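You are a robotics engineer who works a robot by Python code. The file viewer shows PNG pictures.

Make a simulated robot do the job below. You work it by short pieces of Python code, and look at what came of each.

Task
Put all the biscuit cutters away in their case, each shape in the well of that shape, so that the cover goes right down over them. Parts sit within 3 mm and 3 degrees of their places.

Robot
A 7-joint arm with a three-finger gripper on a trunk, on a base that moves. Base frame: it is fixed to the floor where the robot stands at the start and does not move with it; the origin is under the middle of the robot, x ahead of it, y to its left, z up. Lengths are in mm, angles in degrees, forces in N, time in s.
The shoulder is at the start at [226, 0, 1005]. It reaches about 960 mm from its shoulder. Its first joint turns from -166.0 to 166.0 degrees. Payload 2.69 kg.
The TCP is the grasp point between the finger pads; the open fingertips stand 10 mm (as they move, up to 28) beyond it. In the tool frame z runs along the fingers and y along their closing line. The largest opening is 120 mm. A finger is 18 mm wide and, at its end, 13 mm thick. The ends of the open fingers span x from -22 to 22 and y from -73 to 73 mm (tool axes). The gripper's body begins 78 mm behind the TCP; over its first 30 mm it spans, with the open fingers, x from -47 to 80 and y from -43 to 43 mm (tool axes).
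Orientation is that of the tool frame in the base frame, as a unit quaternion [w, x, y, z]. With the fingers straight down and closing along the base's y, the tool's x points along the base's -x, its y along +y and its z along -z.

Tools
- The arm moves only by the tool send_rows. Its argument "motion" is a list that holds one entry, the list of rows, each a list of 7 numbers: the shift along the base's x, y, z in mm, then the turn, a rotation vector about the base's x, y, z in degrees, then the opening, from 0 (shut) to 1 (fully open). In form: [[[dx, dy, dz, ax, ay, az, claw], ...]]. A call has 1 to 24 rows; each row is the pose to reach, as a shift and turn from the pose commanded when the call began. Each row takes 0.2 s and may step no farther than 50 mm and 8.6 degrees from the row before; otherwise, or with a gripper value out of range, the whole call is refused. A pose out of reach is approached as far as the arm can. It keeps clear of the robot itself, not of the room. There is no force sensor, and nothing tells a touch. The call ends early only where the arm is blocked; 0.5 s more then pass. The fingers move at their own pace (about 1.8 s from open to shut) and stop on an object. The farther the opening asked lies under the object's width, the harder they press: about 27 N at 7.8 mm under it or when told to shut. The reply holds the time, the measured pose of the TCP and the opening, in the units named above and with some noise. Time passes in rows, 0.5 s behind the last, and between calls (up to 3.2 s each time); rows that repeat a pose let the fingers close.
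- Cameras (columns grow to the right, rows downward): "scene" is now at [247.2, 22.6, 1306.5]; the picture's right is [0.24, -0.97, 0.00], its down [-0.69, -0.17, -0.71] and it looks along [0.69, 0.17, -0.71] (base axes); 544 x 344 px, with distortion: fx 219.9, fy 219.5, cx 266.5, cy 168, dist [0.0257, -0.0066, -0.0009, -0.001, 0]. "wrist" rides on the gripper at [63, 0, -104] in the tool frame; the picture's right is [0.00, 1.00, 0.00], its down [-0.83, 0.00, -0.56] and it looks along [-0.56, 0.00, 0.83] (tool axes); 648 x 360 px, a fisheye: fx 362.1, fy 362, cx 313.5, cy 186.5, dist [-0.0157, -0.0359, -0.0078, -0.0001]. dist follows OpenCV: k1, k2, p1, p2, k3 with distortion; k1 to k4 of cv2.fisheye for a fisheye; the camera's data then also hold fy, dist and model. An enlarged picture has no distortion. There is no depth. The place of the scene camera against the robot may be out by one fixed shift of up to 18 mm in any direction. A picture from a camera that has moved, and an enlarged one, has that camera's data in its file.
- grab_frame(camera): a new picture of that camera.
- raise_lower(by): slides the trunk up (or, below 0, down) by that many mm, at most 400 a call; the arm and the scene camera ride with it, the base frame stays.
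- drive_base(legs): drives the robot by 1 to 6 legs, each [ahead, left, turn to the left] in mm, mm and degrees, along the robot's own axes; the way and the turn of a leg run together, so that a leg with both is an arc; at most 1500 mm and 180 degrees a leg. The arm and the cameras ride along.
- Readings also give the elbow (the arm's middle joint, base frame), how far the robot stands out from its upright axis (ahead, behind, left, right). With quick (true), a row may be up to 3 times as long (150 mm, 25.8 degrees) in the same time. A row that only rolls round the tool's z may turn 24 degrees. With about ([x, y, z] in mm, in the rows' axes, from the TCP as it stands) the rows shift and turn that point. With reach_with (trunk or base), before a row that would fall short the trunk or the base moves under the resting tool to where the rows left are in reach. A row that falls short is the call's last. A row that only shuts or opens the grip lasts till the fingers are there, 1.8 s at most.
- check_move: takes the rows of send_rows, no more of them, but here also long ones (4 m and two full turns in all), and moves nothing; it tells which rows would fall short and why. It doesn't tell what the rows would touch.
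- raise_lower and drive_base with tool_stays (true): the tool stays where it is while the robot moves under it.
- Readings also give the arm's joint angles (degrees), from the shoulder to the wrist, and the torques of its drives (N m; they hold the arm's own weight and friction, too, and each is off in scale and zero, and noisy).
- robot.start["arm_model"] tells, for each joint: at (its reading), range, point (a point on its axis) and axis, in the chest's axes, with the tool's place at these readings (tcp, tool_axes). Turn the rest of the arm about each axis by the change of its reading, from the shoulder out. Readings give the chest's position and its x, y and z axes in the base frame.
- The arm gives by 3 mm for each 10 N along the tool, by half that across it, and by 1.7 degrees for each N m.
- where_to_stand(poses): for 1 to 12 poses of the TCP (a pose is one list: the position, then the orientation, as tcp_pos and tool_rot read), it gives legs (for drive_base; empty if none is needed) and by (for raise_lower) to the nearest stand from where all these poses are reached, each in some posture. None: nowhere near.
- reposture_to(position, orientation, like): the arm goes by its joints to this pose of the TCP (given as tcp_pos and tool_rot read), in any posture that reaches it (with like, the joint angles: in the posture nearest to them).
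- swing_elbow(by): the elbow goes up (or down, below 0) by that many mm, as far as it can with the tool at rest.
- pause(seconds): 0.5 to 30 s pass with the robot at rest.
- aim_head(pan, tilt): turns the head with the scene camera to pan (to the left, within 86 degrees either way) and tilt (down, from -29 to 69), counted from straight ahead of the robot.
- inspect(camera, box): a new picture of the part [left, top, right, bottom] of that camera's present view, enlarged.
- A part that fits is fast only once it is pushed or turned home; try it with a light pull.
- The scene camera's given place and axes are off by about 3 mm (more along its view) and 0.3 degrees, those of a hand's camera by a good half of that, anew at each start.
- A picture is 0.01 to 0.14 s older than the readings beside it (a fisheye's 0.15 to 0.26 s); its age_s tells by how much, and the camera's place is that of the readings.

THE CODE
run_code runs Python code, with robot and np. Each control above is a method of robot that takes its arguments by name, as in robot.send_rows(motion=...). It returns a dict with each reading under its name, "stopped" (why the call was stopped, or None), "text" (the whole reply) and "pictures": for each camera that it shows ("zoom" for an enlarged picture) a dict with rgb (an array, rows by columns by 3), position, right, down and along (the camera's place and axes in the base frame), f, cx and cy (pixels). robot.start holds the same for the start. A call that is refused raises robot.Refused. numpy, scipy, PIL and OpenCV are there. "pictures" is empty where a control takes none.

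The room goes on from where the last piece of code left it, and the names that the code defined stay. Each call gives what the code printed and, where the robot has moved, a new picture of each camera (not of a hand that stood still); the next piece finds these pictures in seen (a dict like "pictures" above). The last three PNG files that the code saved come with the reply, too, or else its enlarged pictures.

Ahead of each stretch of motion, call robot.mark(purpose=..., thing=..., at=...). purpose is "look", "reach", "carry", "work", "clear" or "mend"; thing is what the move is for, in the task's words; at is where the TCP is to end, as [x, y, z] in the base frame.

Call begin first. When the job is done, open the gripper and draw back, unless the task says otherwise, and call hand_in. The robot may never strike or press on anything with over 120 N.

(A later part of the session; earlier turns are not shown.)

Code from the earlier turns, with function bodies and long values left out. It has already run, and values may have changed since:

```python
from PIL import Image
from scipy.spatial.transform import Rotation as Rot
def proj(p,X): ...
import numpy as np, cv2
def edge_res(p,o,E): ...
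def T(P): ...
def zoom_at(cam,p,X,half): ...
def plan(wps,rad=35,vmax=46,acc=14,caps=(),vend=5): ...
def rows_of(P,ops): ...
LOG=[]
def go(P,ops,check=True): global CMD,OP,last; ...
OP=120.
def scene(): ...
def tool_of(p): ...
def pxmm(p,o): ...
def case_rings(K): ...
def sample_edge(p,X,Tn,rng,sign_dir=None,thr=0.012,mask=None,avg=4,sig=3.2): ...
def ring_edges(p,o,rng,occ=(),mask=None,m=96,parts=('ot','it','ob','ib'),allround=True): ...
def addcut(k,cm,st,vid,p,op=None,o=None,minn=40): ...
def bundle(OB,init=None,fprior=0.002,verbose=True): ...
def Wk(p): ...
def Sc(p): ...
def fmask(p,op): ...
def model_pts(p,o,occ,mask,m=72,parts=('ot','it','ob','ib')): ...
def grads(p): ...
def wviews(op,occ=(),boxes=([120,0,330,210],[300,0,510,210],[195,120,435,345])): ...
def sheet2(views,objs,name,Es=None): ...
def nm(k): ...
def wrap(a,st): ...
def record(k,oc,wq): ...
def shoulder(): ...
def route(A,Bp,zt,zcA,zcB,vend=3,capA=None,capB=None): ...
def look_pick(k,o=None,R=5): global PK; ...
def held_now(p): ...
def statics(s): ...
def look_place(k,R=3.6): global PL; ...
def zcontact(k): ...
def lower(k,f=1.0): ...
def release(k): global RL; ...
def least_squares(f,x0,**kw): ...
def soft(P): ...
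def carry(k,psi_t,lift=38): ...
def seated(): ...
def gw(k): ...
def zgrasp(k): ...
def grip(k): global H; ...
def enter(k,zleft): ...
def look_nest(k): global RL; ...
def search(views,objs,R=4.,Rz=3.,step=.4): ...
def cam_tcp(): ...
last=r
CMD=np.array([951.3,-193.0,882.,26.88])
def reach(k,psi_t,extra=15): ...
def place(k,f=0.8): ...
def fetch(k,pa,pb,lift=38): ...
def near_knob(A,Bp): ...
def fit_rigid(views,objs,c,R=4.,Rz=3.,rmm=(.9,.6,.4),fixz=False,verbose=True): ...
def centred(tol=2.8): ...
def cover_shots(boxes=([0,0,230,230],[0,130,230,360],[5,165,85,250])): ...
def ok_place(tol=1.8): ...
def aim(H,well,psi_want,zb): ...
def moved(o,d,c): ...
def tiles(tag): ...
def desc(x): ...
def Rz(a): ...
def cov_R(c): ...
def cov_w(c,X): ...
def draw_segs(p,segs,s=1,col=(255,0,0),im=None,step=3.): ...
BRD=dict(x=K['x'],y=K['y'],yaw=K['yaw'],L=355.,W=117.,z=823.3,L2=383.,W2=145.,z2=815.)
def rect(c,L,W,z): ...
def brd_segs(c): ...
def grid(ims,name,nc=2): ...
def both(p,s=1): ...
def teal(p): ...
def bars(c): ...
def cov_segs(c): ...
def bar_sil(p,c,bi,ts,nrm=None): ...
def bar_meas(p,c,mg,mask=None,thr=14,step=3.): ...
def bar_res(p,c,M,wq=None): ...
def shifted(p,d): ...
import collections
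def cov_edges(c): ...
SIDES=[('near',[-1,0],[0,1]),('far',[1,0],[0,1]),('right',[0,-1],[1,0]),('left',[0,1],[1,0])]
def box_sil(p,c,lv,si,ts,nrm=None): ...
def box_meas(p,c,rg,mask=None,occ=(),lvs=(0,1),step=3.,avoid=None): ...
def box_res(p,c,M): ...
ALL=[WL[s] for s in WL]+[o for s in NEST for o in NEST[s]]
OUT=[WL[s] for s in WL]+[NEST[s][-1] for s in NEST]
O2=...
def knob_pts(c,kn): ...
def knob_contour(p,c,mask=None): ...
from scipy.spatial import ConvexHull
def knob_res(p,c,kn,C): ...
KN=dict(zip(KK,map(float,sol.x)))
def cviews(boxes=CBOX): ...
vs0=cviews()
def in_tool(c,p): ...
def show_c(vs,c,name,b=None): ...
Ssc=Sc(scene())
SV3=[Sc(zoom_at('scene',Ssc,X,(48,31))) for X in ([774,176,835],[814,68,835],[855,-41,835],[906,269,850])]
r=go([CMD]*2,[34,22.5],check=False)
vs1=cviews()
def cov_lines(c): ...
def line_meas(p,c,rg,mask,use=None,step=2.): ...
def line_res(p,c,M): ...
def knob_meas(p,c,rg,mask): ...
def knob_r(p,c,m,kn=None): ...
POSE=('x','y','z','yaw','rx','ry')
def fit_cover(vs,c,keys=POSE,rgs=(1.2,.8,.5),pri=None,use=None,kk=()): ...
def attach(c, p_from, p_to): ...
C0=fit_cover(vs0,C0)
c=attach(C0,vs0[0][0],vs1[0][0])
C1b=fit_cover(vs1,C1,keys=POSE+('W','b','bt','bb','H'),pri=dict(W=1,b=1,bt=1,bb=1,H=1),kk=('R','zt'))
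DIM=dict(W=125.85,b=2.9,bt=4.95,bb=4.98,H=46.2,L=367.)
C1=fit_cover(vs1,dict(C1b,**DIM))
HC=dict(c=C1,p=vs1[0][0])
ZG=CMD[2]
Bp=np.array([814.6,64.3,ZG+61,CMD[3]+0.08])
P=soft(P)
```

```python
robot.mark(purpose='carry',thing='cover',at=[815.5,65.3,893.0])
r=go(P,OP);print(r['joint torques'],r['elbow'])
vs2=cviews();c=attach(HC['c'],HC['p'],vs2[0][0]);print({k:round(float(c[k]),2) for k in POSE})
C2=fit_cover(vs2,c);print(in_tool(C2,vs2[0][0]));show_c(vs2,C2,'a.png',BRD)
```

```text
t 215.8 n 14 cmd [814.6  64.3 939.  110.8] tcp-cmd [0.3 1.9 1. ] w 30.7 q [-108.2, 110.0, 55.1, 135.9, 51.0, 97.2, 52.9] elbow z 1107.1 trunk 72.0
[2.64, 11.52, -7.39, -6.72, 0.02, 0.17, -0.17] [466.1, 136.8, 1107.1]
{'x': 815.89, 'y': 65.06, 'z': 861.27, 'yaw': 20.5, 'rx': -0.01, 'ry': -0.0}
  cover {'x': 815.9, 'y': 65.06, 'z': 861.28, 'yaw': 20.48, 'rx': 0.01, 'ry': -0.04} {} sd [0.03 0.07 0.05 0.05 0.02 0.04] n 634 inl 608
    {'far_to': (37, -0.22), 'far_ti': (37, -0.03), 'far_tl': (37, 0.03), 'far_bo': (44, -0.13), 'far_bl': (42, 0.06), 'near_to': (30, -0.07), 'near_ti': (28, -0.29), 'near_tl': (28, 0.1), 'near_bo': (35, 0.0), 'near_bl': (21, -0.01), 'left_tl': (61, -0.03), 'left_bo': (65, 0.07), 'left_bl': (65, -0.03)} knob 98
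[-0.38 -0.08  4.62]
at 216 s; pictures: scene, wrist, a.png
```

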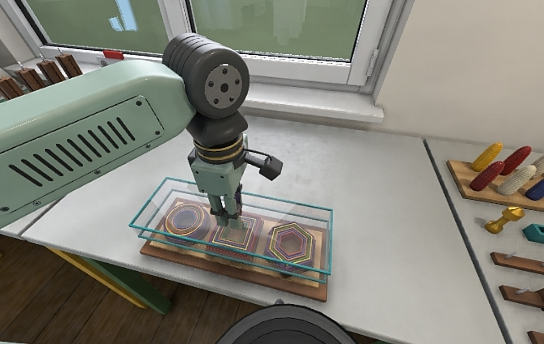

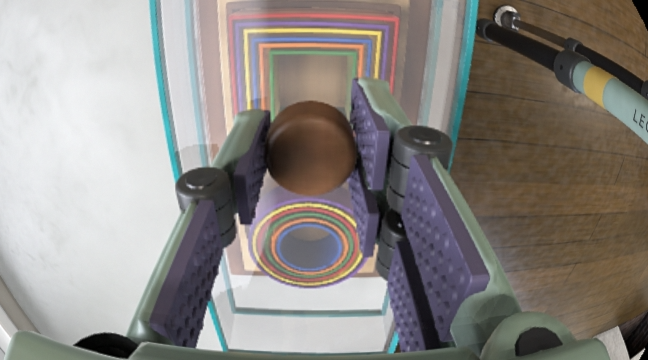

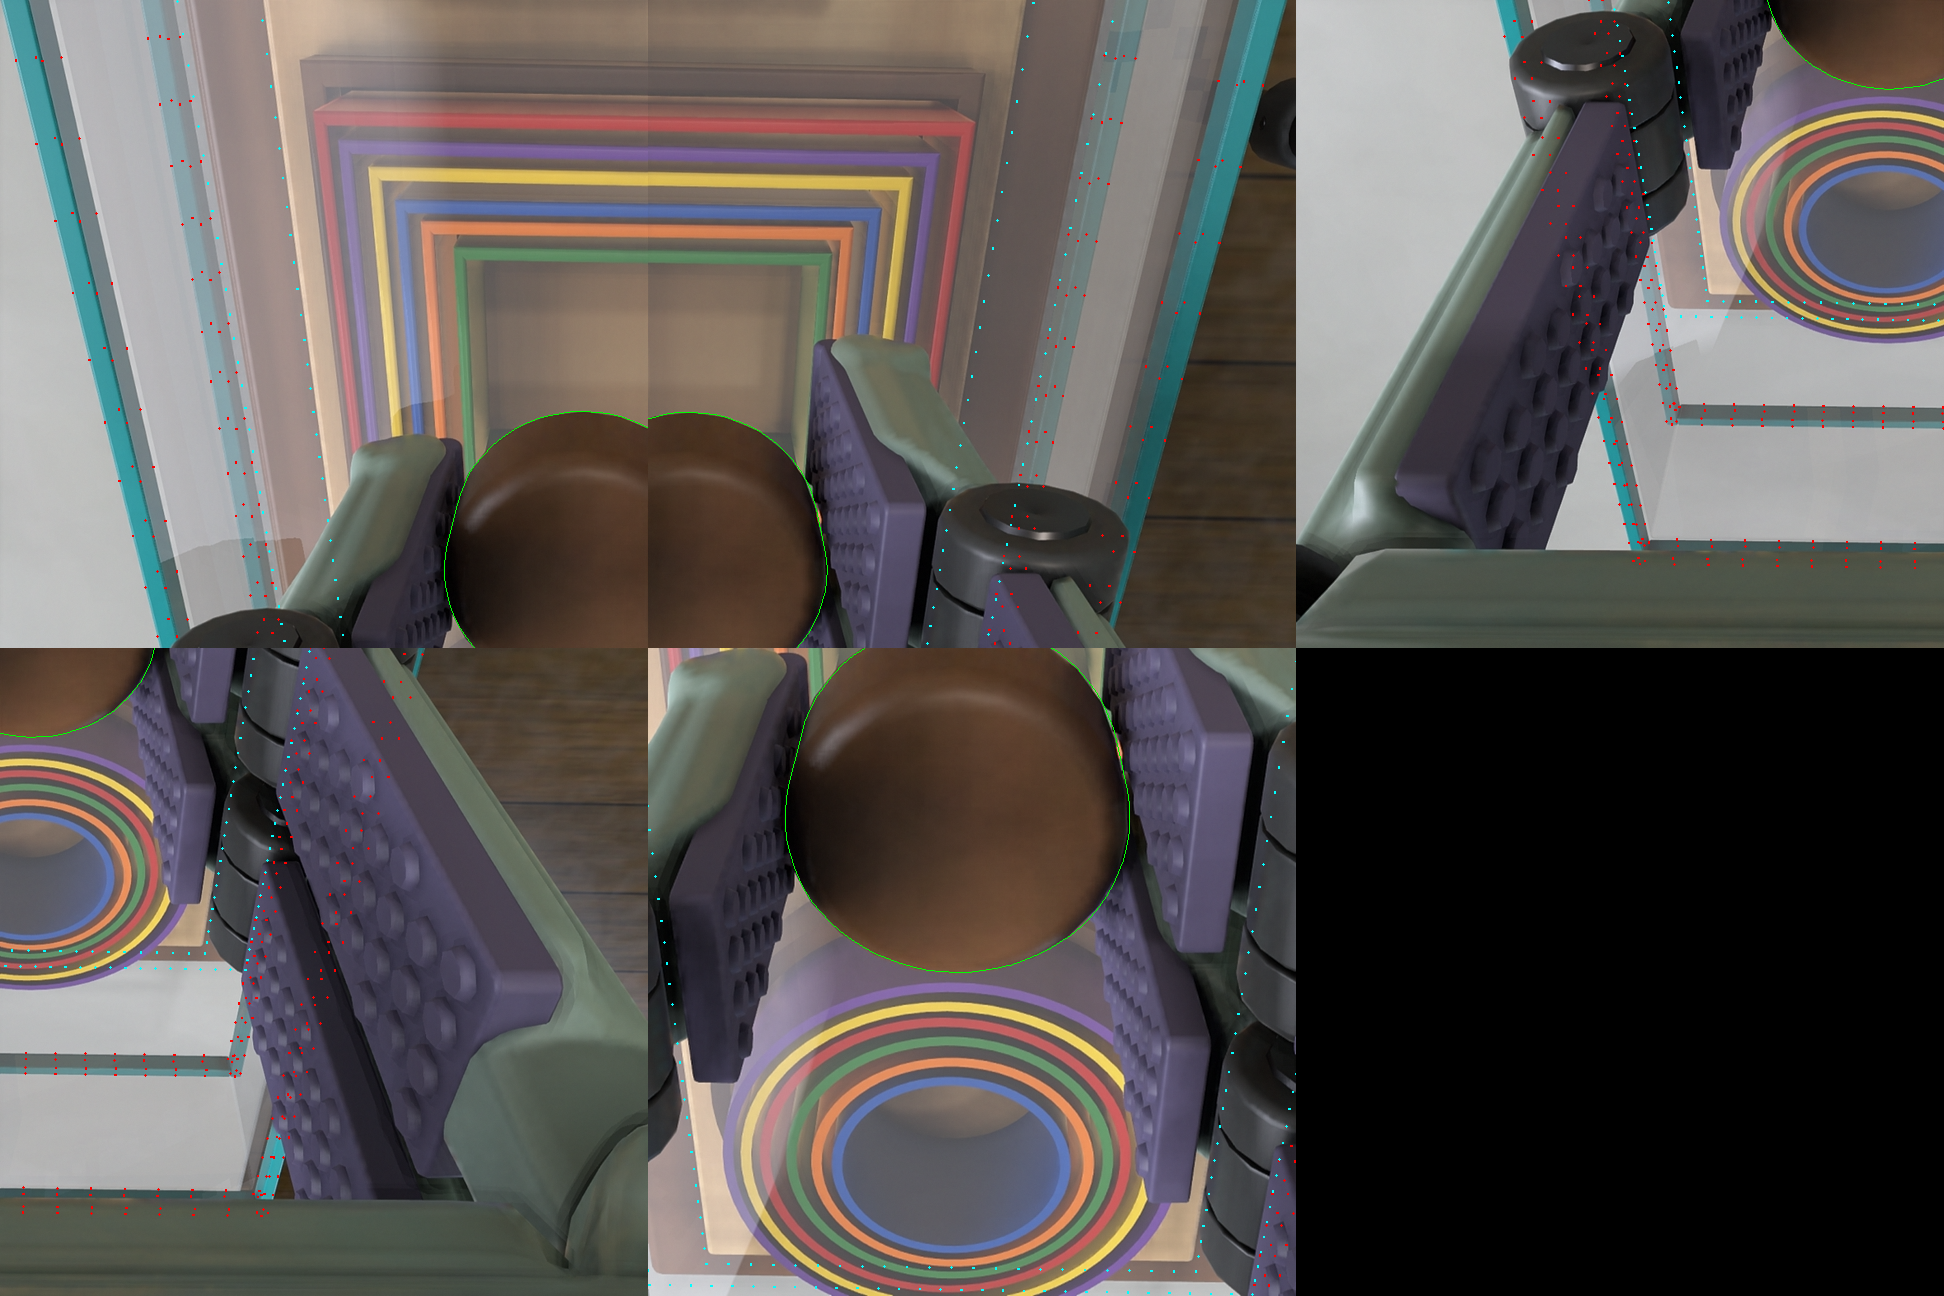

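```python
def cov_lines(c):
    W,L,H,b,bt,bb=[c[k] for k in('W','L','H','b','bt','bb')];hs=np.array([W/2,L/2]);out=[]
    for sn,n,tn in SIDES:
        n3=np.r_[n,0.];t3=np.r_[tn,0.];d=np.abs(n)@hs;hl=np.abs(tn)@hs-6
        for lv,z0,z1 in(('T',H-bt,H),('B',0,bb)):
            for a,an in((1,'o'),(-1,'i')):
                for z,zs,zn in((z1,1,'u'),(z0,-1,'l')):
                    X=n3*(d if a>0 else d-b)+[0,0,z];out.append((sn+lv+an+zn,X-t3*hl,X+t3*hl,n3*a,zs))
    return out
def line_meas(p,c,rg,mask,use=None,step=2.):
    out=[];Ls=cov_lines(c);cam=(np.asarray(p['position'])-[c['x'],c['y'],c['z']])@cov_R(c);vis=[((cam-A)@fn>0) or ((cam-A)[2]*zs>0) for n,A,Bb,fn,zs in Ls]
    for li,(n,A,Bb,fn,zs) in enumerate(Ls):
        if not vis[li] or (use and not use(n)): continue
        Ln=np.linalg.norm(Bb-A);ts=np.arange(0,Ln,step)/Ln;X=cov_w(c,A+(Bb-A)*ts[:,None]);v=X-p['position'];ok=v@p['along']>.4*np.linalg.norm(v,axis=1);ts,X=ts[ok],X[ok]
        if len(ts)<3: continue
        uv=proj(p,X);ins=(uv>0).all(1)&(uv<p['rgb'].shape[1::-1]).all(1)
        if ins.sum()<3: continue
        sc=p['f']/np.linalg.norm(X-p['position'],axis=1);tn=(Bb-A)/Ln;m=np.cross(cam-A,tn);m/=np.linalg.norm(m);s_=np.median(sc[ins])
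        sep=min([abs((Ls[j][1]-A)@m) for j in range(li//4*4,li//4*4+4) if j!=li and vis[j]])*s_
        if sep<3.5: continue
        i,e,nr,g=sample_edge(p,X,np.tile(cov_R(c)@tn,(len(X),1)),max(1.5,min(rg*s_,sep*.6)),mask=mask,thr=.015)
        if len(i)>2: out.append((li,ts[i],e,nr,sc[i],g))
    return out
def line_res(p,c,M):
    Ls=cov_lines(c);r=[((proj(p,cov_w(c,Ls[li][1]+(Ls[li][2]-Ls[li][1])*ts[:,None]))-e)*n).sum(1)/sc*np.clip(g/.05,.4,1) for li,ts,e,n,sc,g in M]
    return np.concatenate(r) if r else np.zeros(0)
def sviews(zc):
    S_=Sc(scene());out=[]
    for X in list(rect(BRD,340,110,zc))+[[815,65,zc]]:
        p=Sc(zoom_at('scene',S_,X,(34,22) if len(out)<4 else (60,38)));teal(p);sample_edge(p,np.zeros((1,3)),np.ones((1,3)),2);out.append((p,None))
    return out
def with_knob(vs,c):
    out=[]
    for p,mk in vs:
        m=mk.copy();uv=proj(p,knob_pts(c,KN)[0]);cv2.fillConvexPoly(m,cv2.convexHull(np.clip(uv,-5000,5000).astype(np.int32)),1);out.append(cv2.dilate(m,np.ones((9,9),np.uint8)))
    return out
def fit_case(vs,mks,o0,rgs=(2.,1.2,.8,.5),name='',rings=True,pr=(.15,3)):
    # camera offset (6) such that board and nests match
    o=np.array(o0,float)
    for rg in rgs:
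        Mb=[box_meas(shifted(p,o),BRD,rg,mk,OUT,step=2.) for (p,_),mk in zip(vs,mks)];Er=[]
        for (p,_),mk in zip(vs,mks):
            q=shifted(p,o);E=[]
            for ob in (ALL if rings and rg<1 else []):
                if (np.array([ob['x'],ob['y'],ob['z0']])-q['position'])@q['along']<30: continue
                sc=pxmm(q,ob);e_=ring_edges(q,ob,max(1.5,rg*sc),[z for z in ALL if z is not ob],mk,parts=('ot','it'))
                if e_: E.append((ob,e_,sc))
            Er.append(E)
        def f(x):
            r=[]
            for (p,_),M,E in zip(vs,Mb,Er):
                q=shifted(p,x);r.append(box_res(q,BRD,M));r+=[edge_res(q,ob,e_)/sc*.35 for ob,e_,sc in E]
            return np.concatenate(r+[x*np.repeat(pr,3)])
        sol=least_squares(f,o,loss='cauchy',f_scale=max(.12,rg/4),x_scale='jac');o=sol.x
    acc=collections.defaultdict(list)
    for (p,_),M in zip(vs,Mb):
        for m in M: acc[str(m[0])+SIDES[m[1]][0]]+=list(box_res(shifted(p,o),BRD,[m]))
    print(name,'cam offset',o.round(2),'n',len(sol.fun),'inl',int((np.abs(sol.fun)<.2).sum()),{k:(len(v),round(float(np.median(v)),2)) for k,v in acc.items()})
    return o
def rel(c):
    d=Rz(BRD['yaw']).T@np.array([c['x']-BRD['x'],c['y']-BRD['y'],c['z']-BRD['z2']]);return np.r_[d,c['yaw']-BRD['yaw'],c['rx'],c['ry']].round(2)
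def move_with(c,p,o):
    Rr=Rot.from_rotvec(np.radians(o[3:])).as_matrix();cp=np.asarray(p['position']);pos=cp+o[:3]+Rr@(np.array([c['x'],c['y'],c['z']])-cp);Rm=Rr@cov_R(c)
    yaw=np.degrees(np.arctan2(Rm[1,0]-Rm[0,1],Rm[0,0]+Rm[1,1]));rv=np.degrees(Rot.from_matrix(Rz(yaw).T@Rm).as_rotvec())
    return dict(c,x=pos[0],y=pos[1],z=pos[2],yaw=yaw,rx=rv[0],ry=rv[1])
BRD.update(L=355.9,W=116.0,z2=815.0,r=1.7,r2=2.7,L2=390.1,W2=150.4,x=815.5,y=65.5,yaw=20.44)
C2=fit_cover(vs2,C2,use=lambda n:not n.startswith('right'));ow=fit_case(vs2,with_knob(vs2,C2),np.zeros(6),name='wrist');Cw=move_with(C2,vs2[0][0],ow);print('WRIST depth,along,height,yaw,rx,ry',rel(Cw))
ss2=sviews(845);os_=fit_case(ss2,[None]*5,np.r_[O2['S2a']],name='scene');sv=[(shifted(p,os_),None) for p,_ in ss2]
Cs=fit_cover(sv[:4],Cw,rgs=(1.5,1.,.7));print('SCENE',rel(Cs))
grid([draw_segs(p,brd_segs(BRD),1.5,(255,255,0),draw_segs(p,cov_edges(Cs),1.5,step=8),step=5) for p,_ in sv[:4]],'a.png')
```

```text
cover {'x': 815.92, 'y': 65.06, 'z': 861.27, 'yaw': 20.47, 'rx': 0.0, 'ry': -0.06} {} sd [0.03 0.07 0.05 0.05 0.02 0.04] n 784 inl 747
    {'farTou': (37, -0.23), 'farTiu': (37, -0.04), 'farTil': (37, 0.02), 'farBou': (44, -0.16), 'farBiu': (42, 0.14), 'farBil': (42, 0.03), 'nearTou': (30, -0.09), 'nearTiu': (28, -0.11), 'nearTil': (28, 0.08), 'nearBou': (35, -0.03), 'nearBiu': (34, 0.12), 'nearBil': (21, -0.03), 'leftTil': (61, -0.07), 'leftBou': (65, 0.05), 'leftBiu': (65, 0.14), 'leftBil': (65, -0.06), 'leftTiu': (8, 0.05)} knob 99
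wrist cam offset [-0.3   0.07  2.05 -0.01  0.04 -0.02] n 2889 inl 2886 {'0far': (73, 0.04), '1far': (48, -0.12), '0near': (32, -0.05), '1near': (37, 0.19), '0left': (14, -0.1), '1left': (32, 0.03)}
WRIST depth,along,height,yaw,rx,ry [-1.100e-01 -3.700e-01  4.832e+01  1.000e-02  1.000e-02 -2.000e-02]
scene cam offset [-2.65  0.54 -0.85  0.01 -0.23  0.03] n 4273 inl 4153 {'0near': (141, -0.1), '0right': (37, 0.01), '1near': (61, 0.07), '1right': (41, -0.07), '0far': (66, 0.07), '1far': (187, 0.02), '0left': (21, -0.16), '1left': (53, -0.01)}
  cover {'x': 814.87, 'y': 65.57, 'z': 862.03, 'yaw': 20.68, 'rx': 0.38, 'ry': 0.12} {} sd [0.06 0.04 0.09 0.02 0.04 0.03] n 1310 inl 893
    {'nearTou': (89, -0.01), 'nearTol': (88, -0.06), 'nearTiu': (88, -0.16), 'nearBou': (82, 0.28), 'nearBol': (82, 0.29), 'nearBiu': (82, 0.15), 'rightTou': (47, 0.0), 'rightTiu': (42, 0.03), 'rightTil': (47, -0.0), 'rightBou': (44, 0.19), 'farTou': (42, 0.05), 'farTiu': (52, -0.27), 'farTil': (60, -0.12), 'farBou': (86, -0.19), 'farBiu': (86, -0.12), 'farBil': (87, -0.25), 'leftTiu': (43, 0.04), 'leftTil': (43, -0.03), 'leftBiu': (57, -0.04), 'leftBil': (54, -0.63), 'leftBou': (3, 0.14)} knob 0
SCENE [-0.57  0.29 47.03  0.24  0.38  0.12]
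at 216 s; pictures: a.png
```

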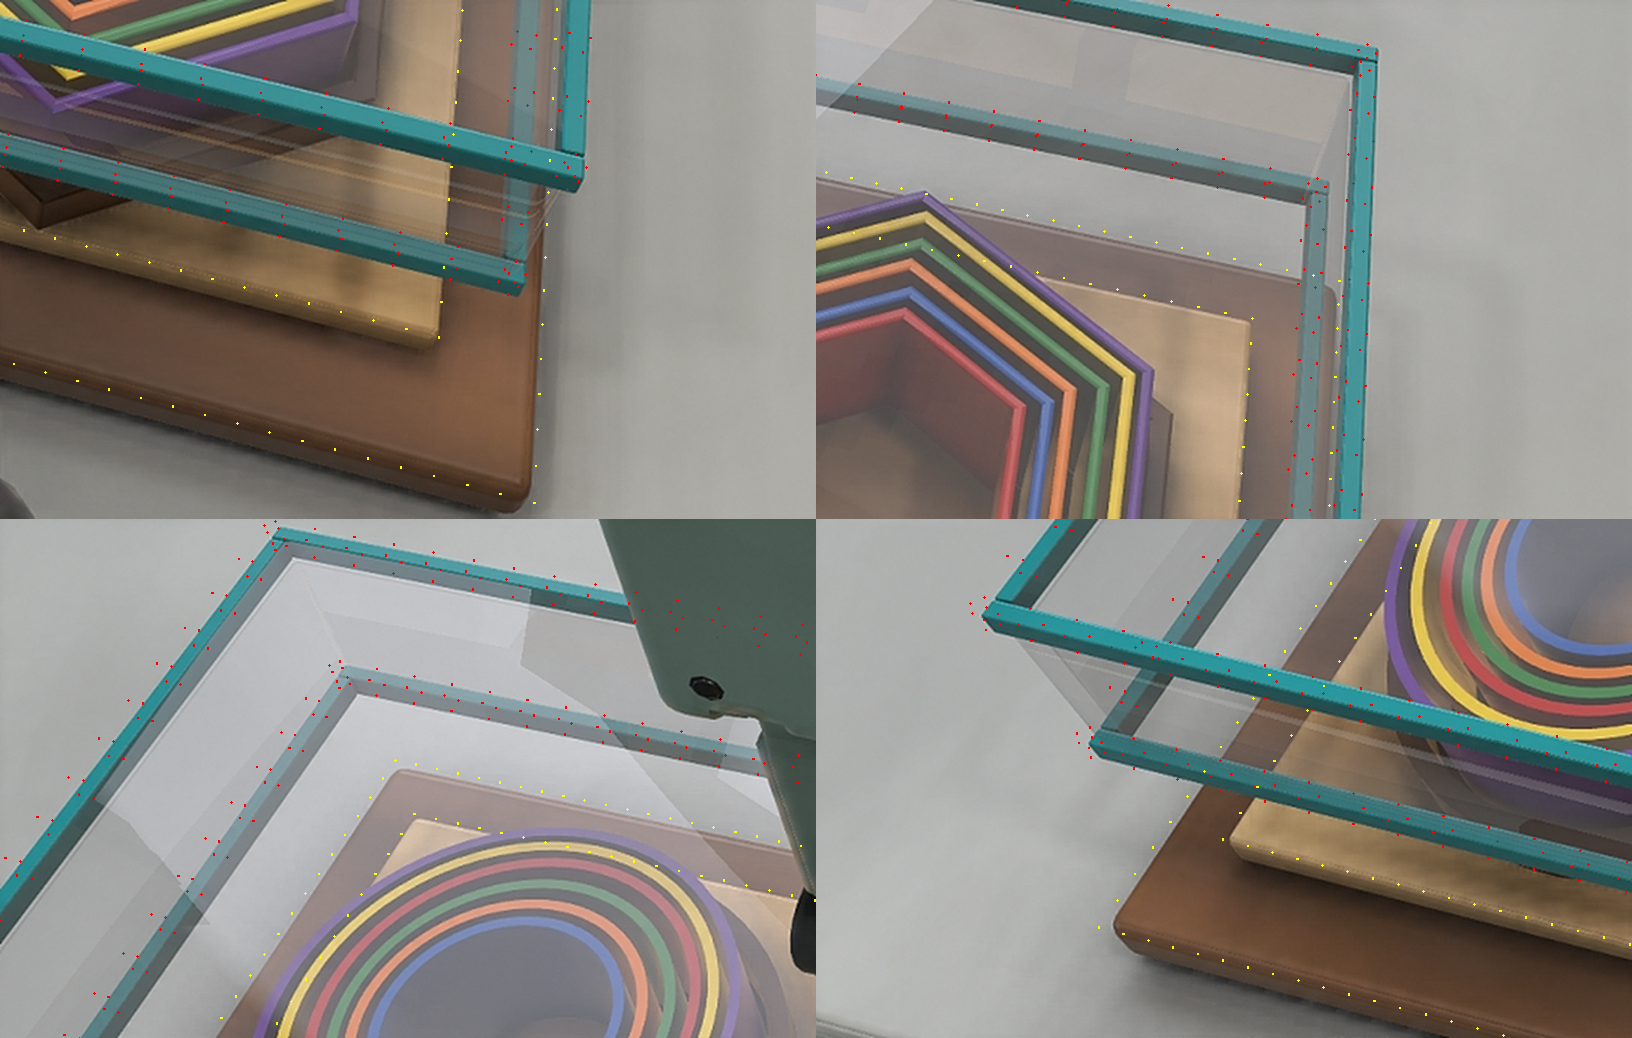

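```python
np.set_printoptions(suppress=True)
def fit_bars(vs,c,keys,pri,mgs=(3,1.5)):
    c=dict(c);keys=list(keys);x0=np.array([c[k] for k in keys])
    for mg in mgs:
        Ms=[[m for m in bar_meas(p,c,mg,mk) if bars(c)[m[0]][0][0]=='t' or bars(c)[m[0]][0]=='bnear'] for p,mk in vs]
        sol=least_squares(lambda x:np.concatenate([bar_res(p,dict(c,**dict(zip(keys,x))),M) for (p,mk),M in zip(vs,Ms)]+[(x-x0)*np.array([pri.get(k,.2) for k in keys])]),[c[k] for k in keys],loss='cauchy',f_scale=.5,x_scale='jac');c.update(zip(keys,map(float,sol.x)))
    print('  bars',{k:round(c[k],2) for k in keys},len(sol.fun));return c
Cs=fit_bars(sv[:4],Cw,POSE+('L',),dict(rx=10,ry=10));print(rel(Cs))
Cs=fit_cover(sv[:4],Cs,keys=POSE+('L',),rgs=(.7,.5));print('SCENE',rel(Cs))
grid([draw_segs(p,brd_segs(BRD),1.5,(255,255,0),draw_segs(p,cov_edges(Cs),1.5,step=8),step=5) for p,_ in sv[:4]],'a.png')
```

```text
bars {'x': 815.8, 'y': 65.41, 'z': 860.28, 'yaw': 20.48, 'rx': 0.01, 'ry': -0.03, 'L': 366.99} 121
[ 0.25 -0.19 45.28  0.04  0.01 -0.03]
  cover {'x': 816.1, 'y': 65.64, 'z': 859.75, 'yaw': 20.49, 'rx': -0.03, 'ry': -0.14, 'L': 367.2} {} sd [0.06 0.07 0.13 0.02 0.03 0.03 0.15] n 1354 inl 1297
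    {'nearTou': (89, 0.07), 'nearTol': (88, -0.01), 'nearTiu': (88, 0.01), 'nearBou': (82, -0.0), 'nearBol': (81, -0.04), 'nearBiu': (81, 0.01), 'rightTou': (47, 0.01), 'rightTiu': (9, -0.31), 'rightTil': (10, -0.24), 'rightBou': (44, 0.02), 'farTou': (45, -0.07), 'farTiu': (53, 0.24), 'farTil': (61, 0.04), 'farBou': (86, -0.08), 'farBiu': (86, 0.18), 'farBil': (86, 0.0), 'leftTou': (43, 0.06), 'leftTiu': (46, 0.16), 'leftTil': (48, -0.04), 'leftBou': (58, -0.02), 'leftBiu': (58, 0.07), 'leftBil': (58, -0.06)} knob 0
SCENE [ 0.61 -0.08 44.75  0.05 -0.03 -0.14]
at 216 s; pictures: a.png
```

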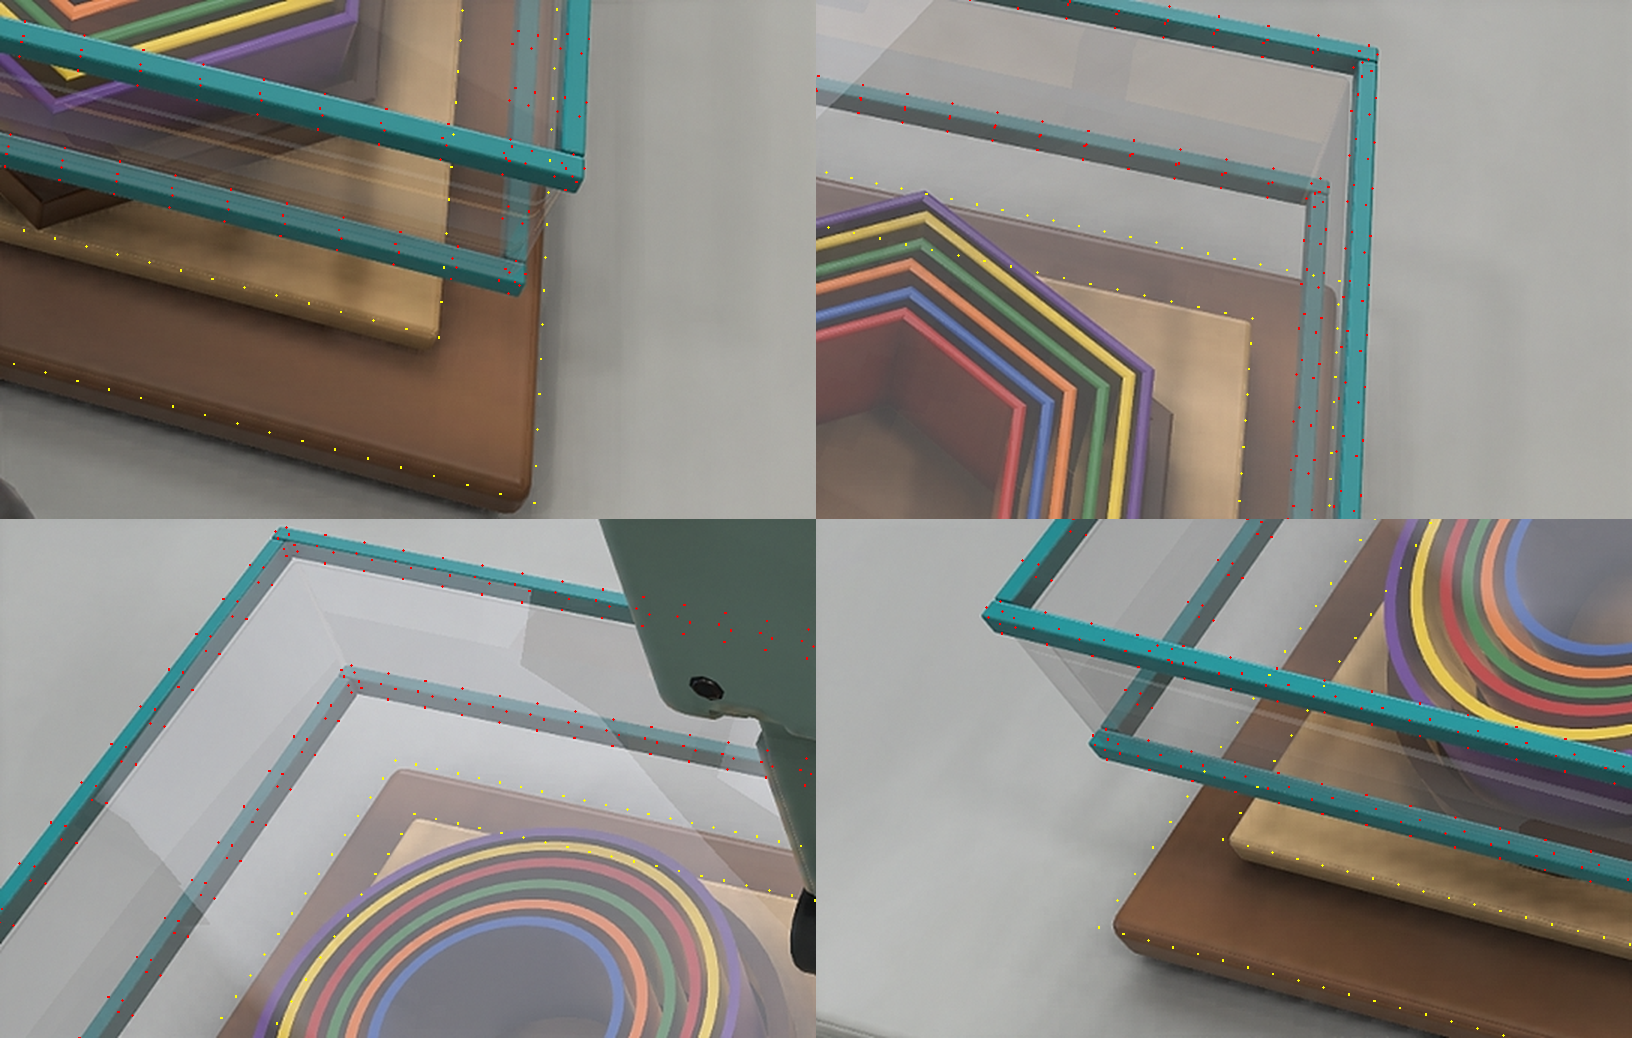

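```python
Tg=CMD+[-0.2,0.15,-33,-0.03];P=plan([CMD,Tg+[0,0,3,0]],vmax=11,vend=4);P[-1,2]-=3;P=soft(P)
r=go(P,OP);print(r['joint torques'])
def check_cover(hguess,name='a.png'):
    global Cw,Cs,vs2,sv,os_
    vs2=cviews();c=attach(HC['c'],HC['p'],vs2[0][0]);c2=fit_cover(vs2,c,use=lambda n:not n.startswith('right'))
    print('  slip',np.round([c2[k]-c[k] for k in POSE],2),in_tool(c2,vs2[0][0]))
    ow=fit_case(vs2,with_knob(vs2,c2),np.zeros(6),name='wrist');Cw=move_with(c2,vs2[0][0],ow);print('WRIST depth,along,height,yaw,rx,ry',rel(Cw))
    ss=sviews(825+hguess/2);os_=fit_case(ss,[None]*5,os_,name='scene');sv=[(shifted(p,os_),None) for p,_ in ss]
    Cs=fit_bars(sv[:4],dict(Cw,z=815+hguess),POSE,dict(rx=10,ry=10));Cs=fit_cover(sv[:4],Cs,rgs=(.7,.5));print('SCENE',rel(Cs))
    grid([draw_segs(p,brd_segs(BRD),1.5,(255,255,0),draw_segs(p,cov_edges(Cs),1.5,step=8),step=5) for p,_ in sv[:4]],name)
check_cover(12)
```

```text
t 217.1 n 5 cmd [814.4  64.4 906.  110.8] tcp-cmd [ 1.9  1.1 -1.7] w 30.7 q [-108.4, 108.4, 59.7, 139.5, 55.2, 93.9, 52.2] elbow z 1095.4 trunk 72.0
[2.7, 12.06, -7.42, -6.89, 0.03, 0.18, -0.13]
  cover {'x': 815.92, 'y': 65.97, 'z': 827.94, 'yaw': 20.41, 'rx': 0.02, 'ry': -0.02} {} sd [0.03 0.07 0.05 0.05 0.02 0.05] n 734 inl 650
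    {'farTou': (38, -0.23), 'farTiu': (37, -0.08), 'farTil': (37, -0.02), 'farBou': (44, 0.07), 'farBiu': (42, 0.11), 'farBil': (43, -0.02), 'nearTou': (30, -0.03), 'nearTiu': (28, -0.1), 'nearTil': (28, 0.03), 'nearBou': (35, -0.1), 'nearBiu': (32, -0.01), 'nearBil': (34, -0.01), 'leftTil': (61, -0.02), 'leftBou': (50, 0.08), 'leftBiu': (46, 0.07), 'leftBil': (41, -0.04), 'leftTiu': (3, 0.13)} knob 99
  slip [ 0.06  0.01  0.04 -0.05  0.01 -0.09] [-0.38 -0.05  4.6 ]
wrist cam offset [-0.87 -0.65  0.34 -0.01 -0.08 -0.01] n 2452 inl 2425 {'0far': (41, 0.05), '1far': (47, -0.11), '0near': (32, -0.03), '1near': (27, 0.22), '1left': (4, 0.02)}
WRIST depth,along,height,yaw,rx,ry [-0.26 -0.14 13.24 -0.04 -0.02 -0.09]
scene cam offset [ 5.12  3.91  2.36 -0.37  0.64 -0.01] n 3677 inl 3109 {'0near': (157, 0.02), '0right': (36, 0.05), '1near': (46, 0.19), '1right': (44, 0.03), '0far': (75, 0.38), '1far': (153, -0.05), '1left': (48, 0.06), '0left': (19, -0.02)}
  bars {'x': 814.85, 'y': 65.43, 'z': 829.55, 'yaw': 20.45, 'rx': -0.02, 'ry': 1.75} 210
  cover {'x': 814.87, 'y': 65.61, 'z': 829.3, 'yaw': 20.41, 'rx': -0.16, 'ry': 1.82} {} sd [0.07 0.04 0.11 0.02 0.05 0.04] n 1179 inl 883
    {'nearTou': (88, 0.01), 'nearTol': (86, -0.01), 'nearTiu': (87, -0.02), 'nearBou': (81, 0.19), 'nearBol': (80, -0.32), 'nearBiu': (76, 0.0), 'rightTou': (46, 0.05), 'rightBou': (43, -0.02), 'farTou': (76, -0.21), 'farTiu': (80, 0.13), 'farTil': (79, 0.03), 'farBou': (33, -0.1), 'farBiu': (48, 0.02), 'farBil': (60, -0.01), 'leftTiu': (56, 0.01), 'leftTil': (56, 0.06), 'leftBiu': (57, -0.04), 'leftBil': (37, -0.13), 'leftBou': (4, 0.21)} knob 0
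SCENE [-0.56  0.32 14.3  -0.03 -0.16  1.82]
at 217 s; pictures: scene, wrist, a.png
```

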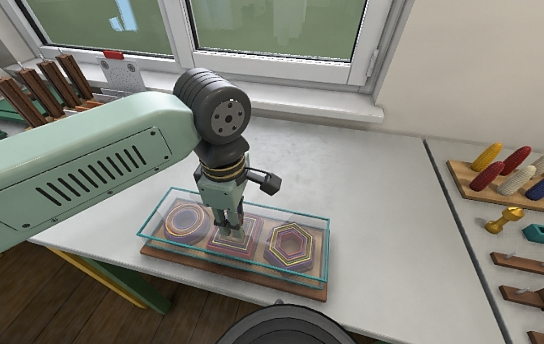

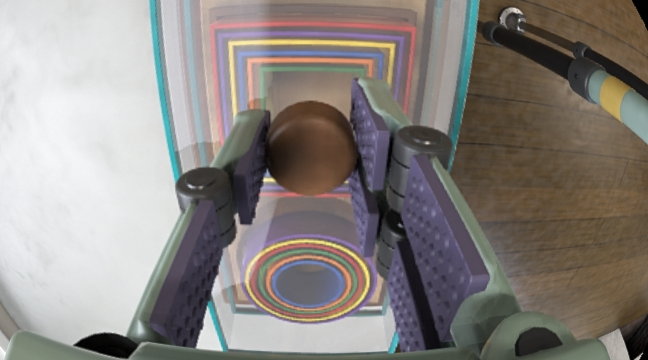

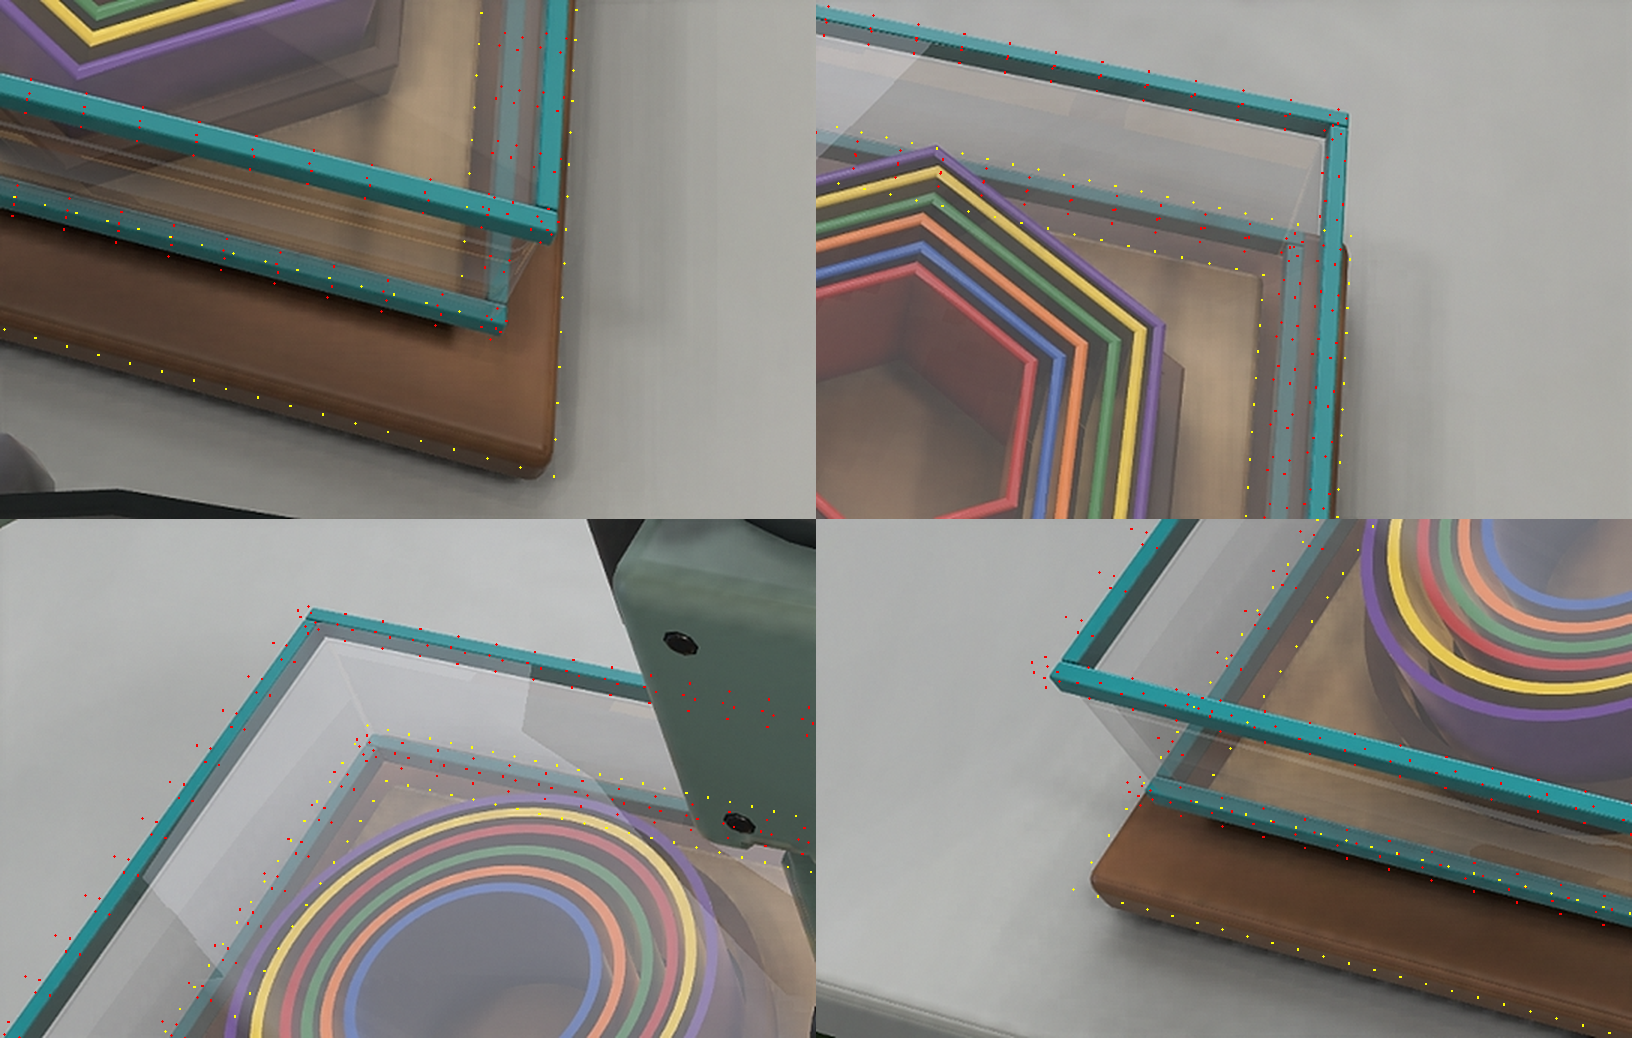

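```python
def fit_rings(vs,o0,rgs=(1.,.8,.5),pr=(.3,10)):
    o=np.array(o0,float);o0=o.copy()
    for rg in rgs:
        Er=[]
        for p,mk in vs:
            q=shifted(p,o);E=[]
            for ob in ALL:
                sc=pxmm(q,ob);e_=ring_edges(q,ob,max(1.5,rg*sc),[z for z in ALL if z is not ob],mk,parts=('ot','it'))
                if e_: E.append((ob,e_,sc))
            Er.append(E)
        sol=least_squares(lambda x:np.concatenate([edge_res(shifted(p,x),ob,e_)/sc*.35 for (p,_),E in zip(vs,Er) for ob,e_,sc in E]+[(x-o0)*np.repeat(pr,3)]),o,loss='cauchy',f_scale=max(.08,rg/6),x_scale='jac');o=sol.x
    print('rings cam offset',o.round(2),len(sol.fun),int((np.abs(sol.fun)<.1).sum()));return o
os_ref=fit_case(ss2,[None]*5,np.r_[O2['S2a']],name='ref');pref=shifted(ss2[0][0],os_ref)
ss3=sviews(831);print(np.asarray(ss3[0][0]['position'])-ss2[0][0]['position'])
o0=os_ref.copy();o0[:3]=pref['position']-np.asarray(ss3[0][0]['position'])
o3=fit_rings(ss3,o0);sv=[(shifted(p,o3),None) for p,_ in ss3]
Cs=fit_bars(sv[:4],dict(Cw,z=827),POSE,dict(rx=10,ry=10));Cs=fit_cover(sv[:4],Cs,rgs=(.7,.5),use=lambda n:'T' in n or n.startswith('near'));print('SCENE',rel(Cs))
grid([draw_segs(p,brd_segs(BRD),1.5,(255,255,0),draw_segs(p,cov_edges(Cs),1.5,step=8),step=5) for p,_ in sv[:4]],'a.png')
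```

```text
ref cam offset [-2.65  0.54 -0.85  0.01 -0.23  0.03] n 4273 inl 4153 {'0near': (141, -0.1), '0right': (37, 0.01), '1near': (61, 0.07), '1right': (41, -0.07), '0far': (66, 0.07), '1far': (187, 0.02), '0left': (21, -0.16), '1left': (53, -0.01)}
[0.09956112 0.         0.50101432]
rings cam offset [-2.7   0.11 -0.83  0.05 -0.23  0.06] 3736 3086
  bars {'x': 816.04, 'y': 65.33, 'z': 826.35, 'yaw': 20.48, 'rx': -0.01, 'ry': -0.1} 228
  cover {'x': 816.12, 'y': 65.49, 'z': 826.07, 'yaw': 20.49, 'rx': -0.02, 'ry': -0.09} {} sd [0.05 0.04 0.09 0.02 0.04 0.03] n 956 inl 886
    {'nearTou': (87, 0.04), 'nearTol': (86, -0.1), 'nearTiu': (86, 0.02), 'nearBou': (80, 0.05), 'nearBol': (79, -0.12), 'nearBiu': (79, 0.01), 'rightTou': (46, -0.01), 'farTou': (76, -0.12), 'farTiu': (79, 0.24), 'farTil': (79, 0.03), 'leftTou': (58, 0.02), 'leftTiu': (57, 0.1), 'leftTil': (58, -0.08)} knob 0
SCENE [ 0.58 -0.22 11.07  0.05 -0.02 -0.09]
at 217 s; pictures: a.png
```

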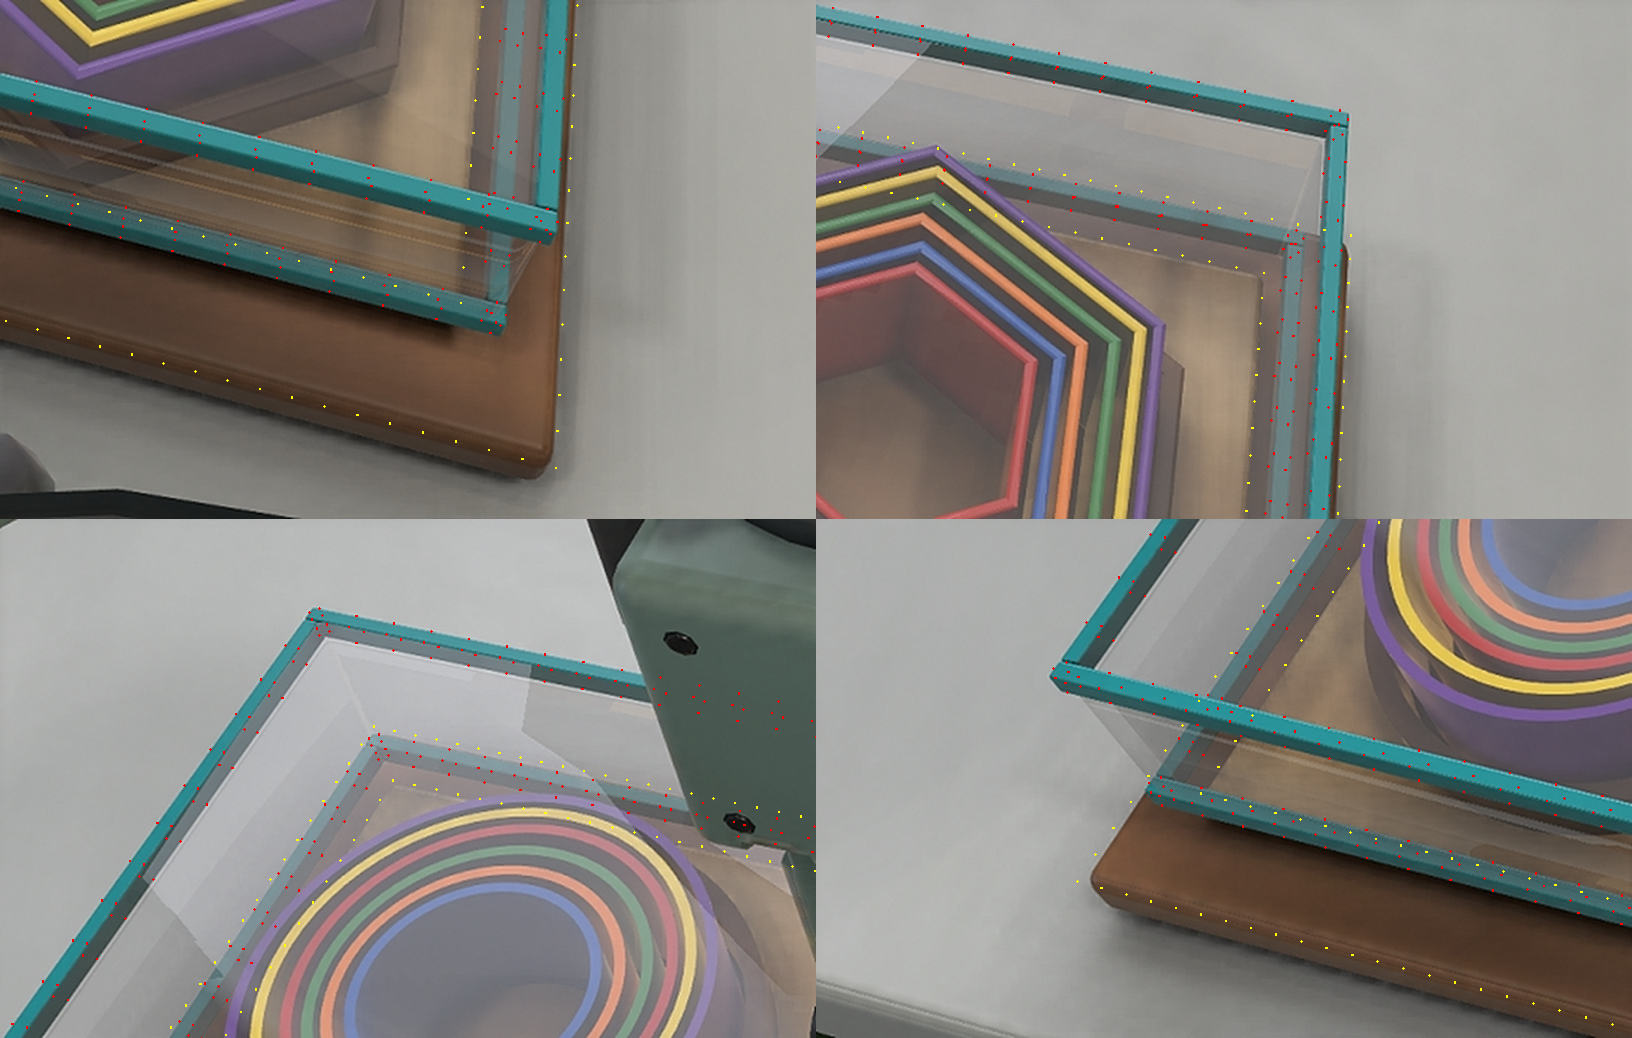

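```python
Tg=CMD.copy();Tg[2]=891.8;Tg[1]+=0.1
P=np.array([Tg+[0,0,8,0],Tg+[0,0,2.5,0],Tg+[0,0,.4,0],Tg])
r=go(P,OP);print(r['joint torques'])
def check_cover(hguess,name='a.png',wr=True):
    global Cw,Cs,vs2,sv
    if wr:
        vs2=cviews();c=attach(HC['c'],HC['p'],vs2[0][0]);c2=fit_cover(vs2,c,use=lambda n:not n.startswith('right'))
        print('  slip',np.round([c2[k]-c[k] for k in POSE],2),in_tool(c2,vs2[0][0]))
        ow=fit_case(vs2,with_knob(vs2,c2),np.zeros(6),name='wrist');Cw=move_with(c2,vs2[0][0],ow);print('WRIST depth,along,height,yaw,rx,ry',rel(Cw))
    ss=sviews(828);o0=os_ref.copy();o0[:3]=pref['position']-np.asarray(ss[0][0]['position']);o3=fit_rings(ss,o0);sv=[(shifted(p,o3),None) for p,_ in ss]
    Cs=fit_bars(sv[:4],dict(Cw,z=815+hguess),POSE,dict(rx=10,ry=10));Cs=fit_cover(sv[:4],Cs,rgs=(.7,.5),use=lambda n:'T' in n or n.startswith('near'));print('SCENE',rel(Cs))
    grid([Image.fromarray(sv[i][0]['rgb']).resize((816,519),Image.LANCZOS) for i in(2,1,3,0)],name)
check_cover(0)
```

```text
t 218.1 n 4 cmd [814.4  64.6 891.8 110.8] tcp-cmd [0.6 0.  0.7] w 30.7 q [-108.3, 107.6, 61.5, 140.8, 57.0, 92.9, 51.8] elbow z 1089.3 trunk 72.0
[3.15, 12.25, -6.71, -6.5, 0.07, 0.11, -0.12]
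  cover {'x': 814.59, 'y': 65.51, 'z': 815.04, 'yaw': 20.4, 'rx': 0.01, 'ry': 0.03} {} sd [0.04 0.07 0.05 0.05 0.02 0.05] n 622 inl 540
    {'farTou': (38, -0.04), 'farTiu': (37, -0.1), 'farTil': (37, -0.04), 'farBou': (44, 0.03), 'farBiu': (42, 0.1), 'farBil': (43, 0.43), 'nearTou': (30, -0.02), 'nearTiu': (28, -0.0), 'nearTil': (28, 0.03), 'nearBou': (35, -0.09), 'nearBiu': (17, -0.02), 'nearBil': (34, -0.03), 'leftTil': (61, -0.0), 'leftBou': (18, 0.13), 'leftBiu': (16, 0.15), 'leftBil': (10, 0.02)} knob 98
  slip [ 0.09  0.04  0.03 -0.08 -0.   -0.12] [-0.42 -0.05  4.6 ]
wrist cam offset [ 0.69 -0.76  0.2  -0.07 -0.14 -0.06] n 2310 inl 2288 {'0far': (40, 0.08), '1far': (44, -0.07), '0near': (27, 0.08), '1near': (32, -0.04), '1left': (3, 0.09)}
WRIST depth,along,height,yaw,rx,ry [-0.08 -0.99  0.12 -0.09 -0.1  -0.08]
rings cam offset [-2.49  0.38 -0.6   0.02 -0.21  0.06] 3830 3078
  bars {'x': 815.78, 'y': 65.1, 'z': 813.99, 'yaw': 20.45, 'rx': -0.09, 'ry': -0.09} 188
  cover {'x': 815.86, 'y': 65.23, 'z': 813.68, 'yaw': 20.47, 'rx': -0.08, 'ry': -0.07} {} sd [0.04 0.05 0.09 0.02 0.04 0.03] n 964 inl 907
    {'nearTou': (86, 0.05), 'nearTol': (85, -0.03), 'nearTiu': (85, 0.04), 'nearBou': (79, -0.04), 'nearBol': (78, -0.03), 'nearBiu': (78, 0.07), 'rightTou': (47, -0.0), 'farTou': (83, -0.11), 'farTiu': (80, 0.24), 'farTil': (80, 0.04), 'leftTou': (59, 0.02), 'leftTiu': (59, 0.08), 'leftTil': (59, -0.08)} knob 0
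SCENE [ 0.24 -0.37 -1.32  0.03 -0.08 -0.07]
at 218 s; pictures: scene, wrist, a.png
```

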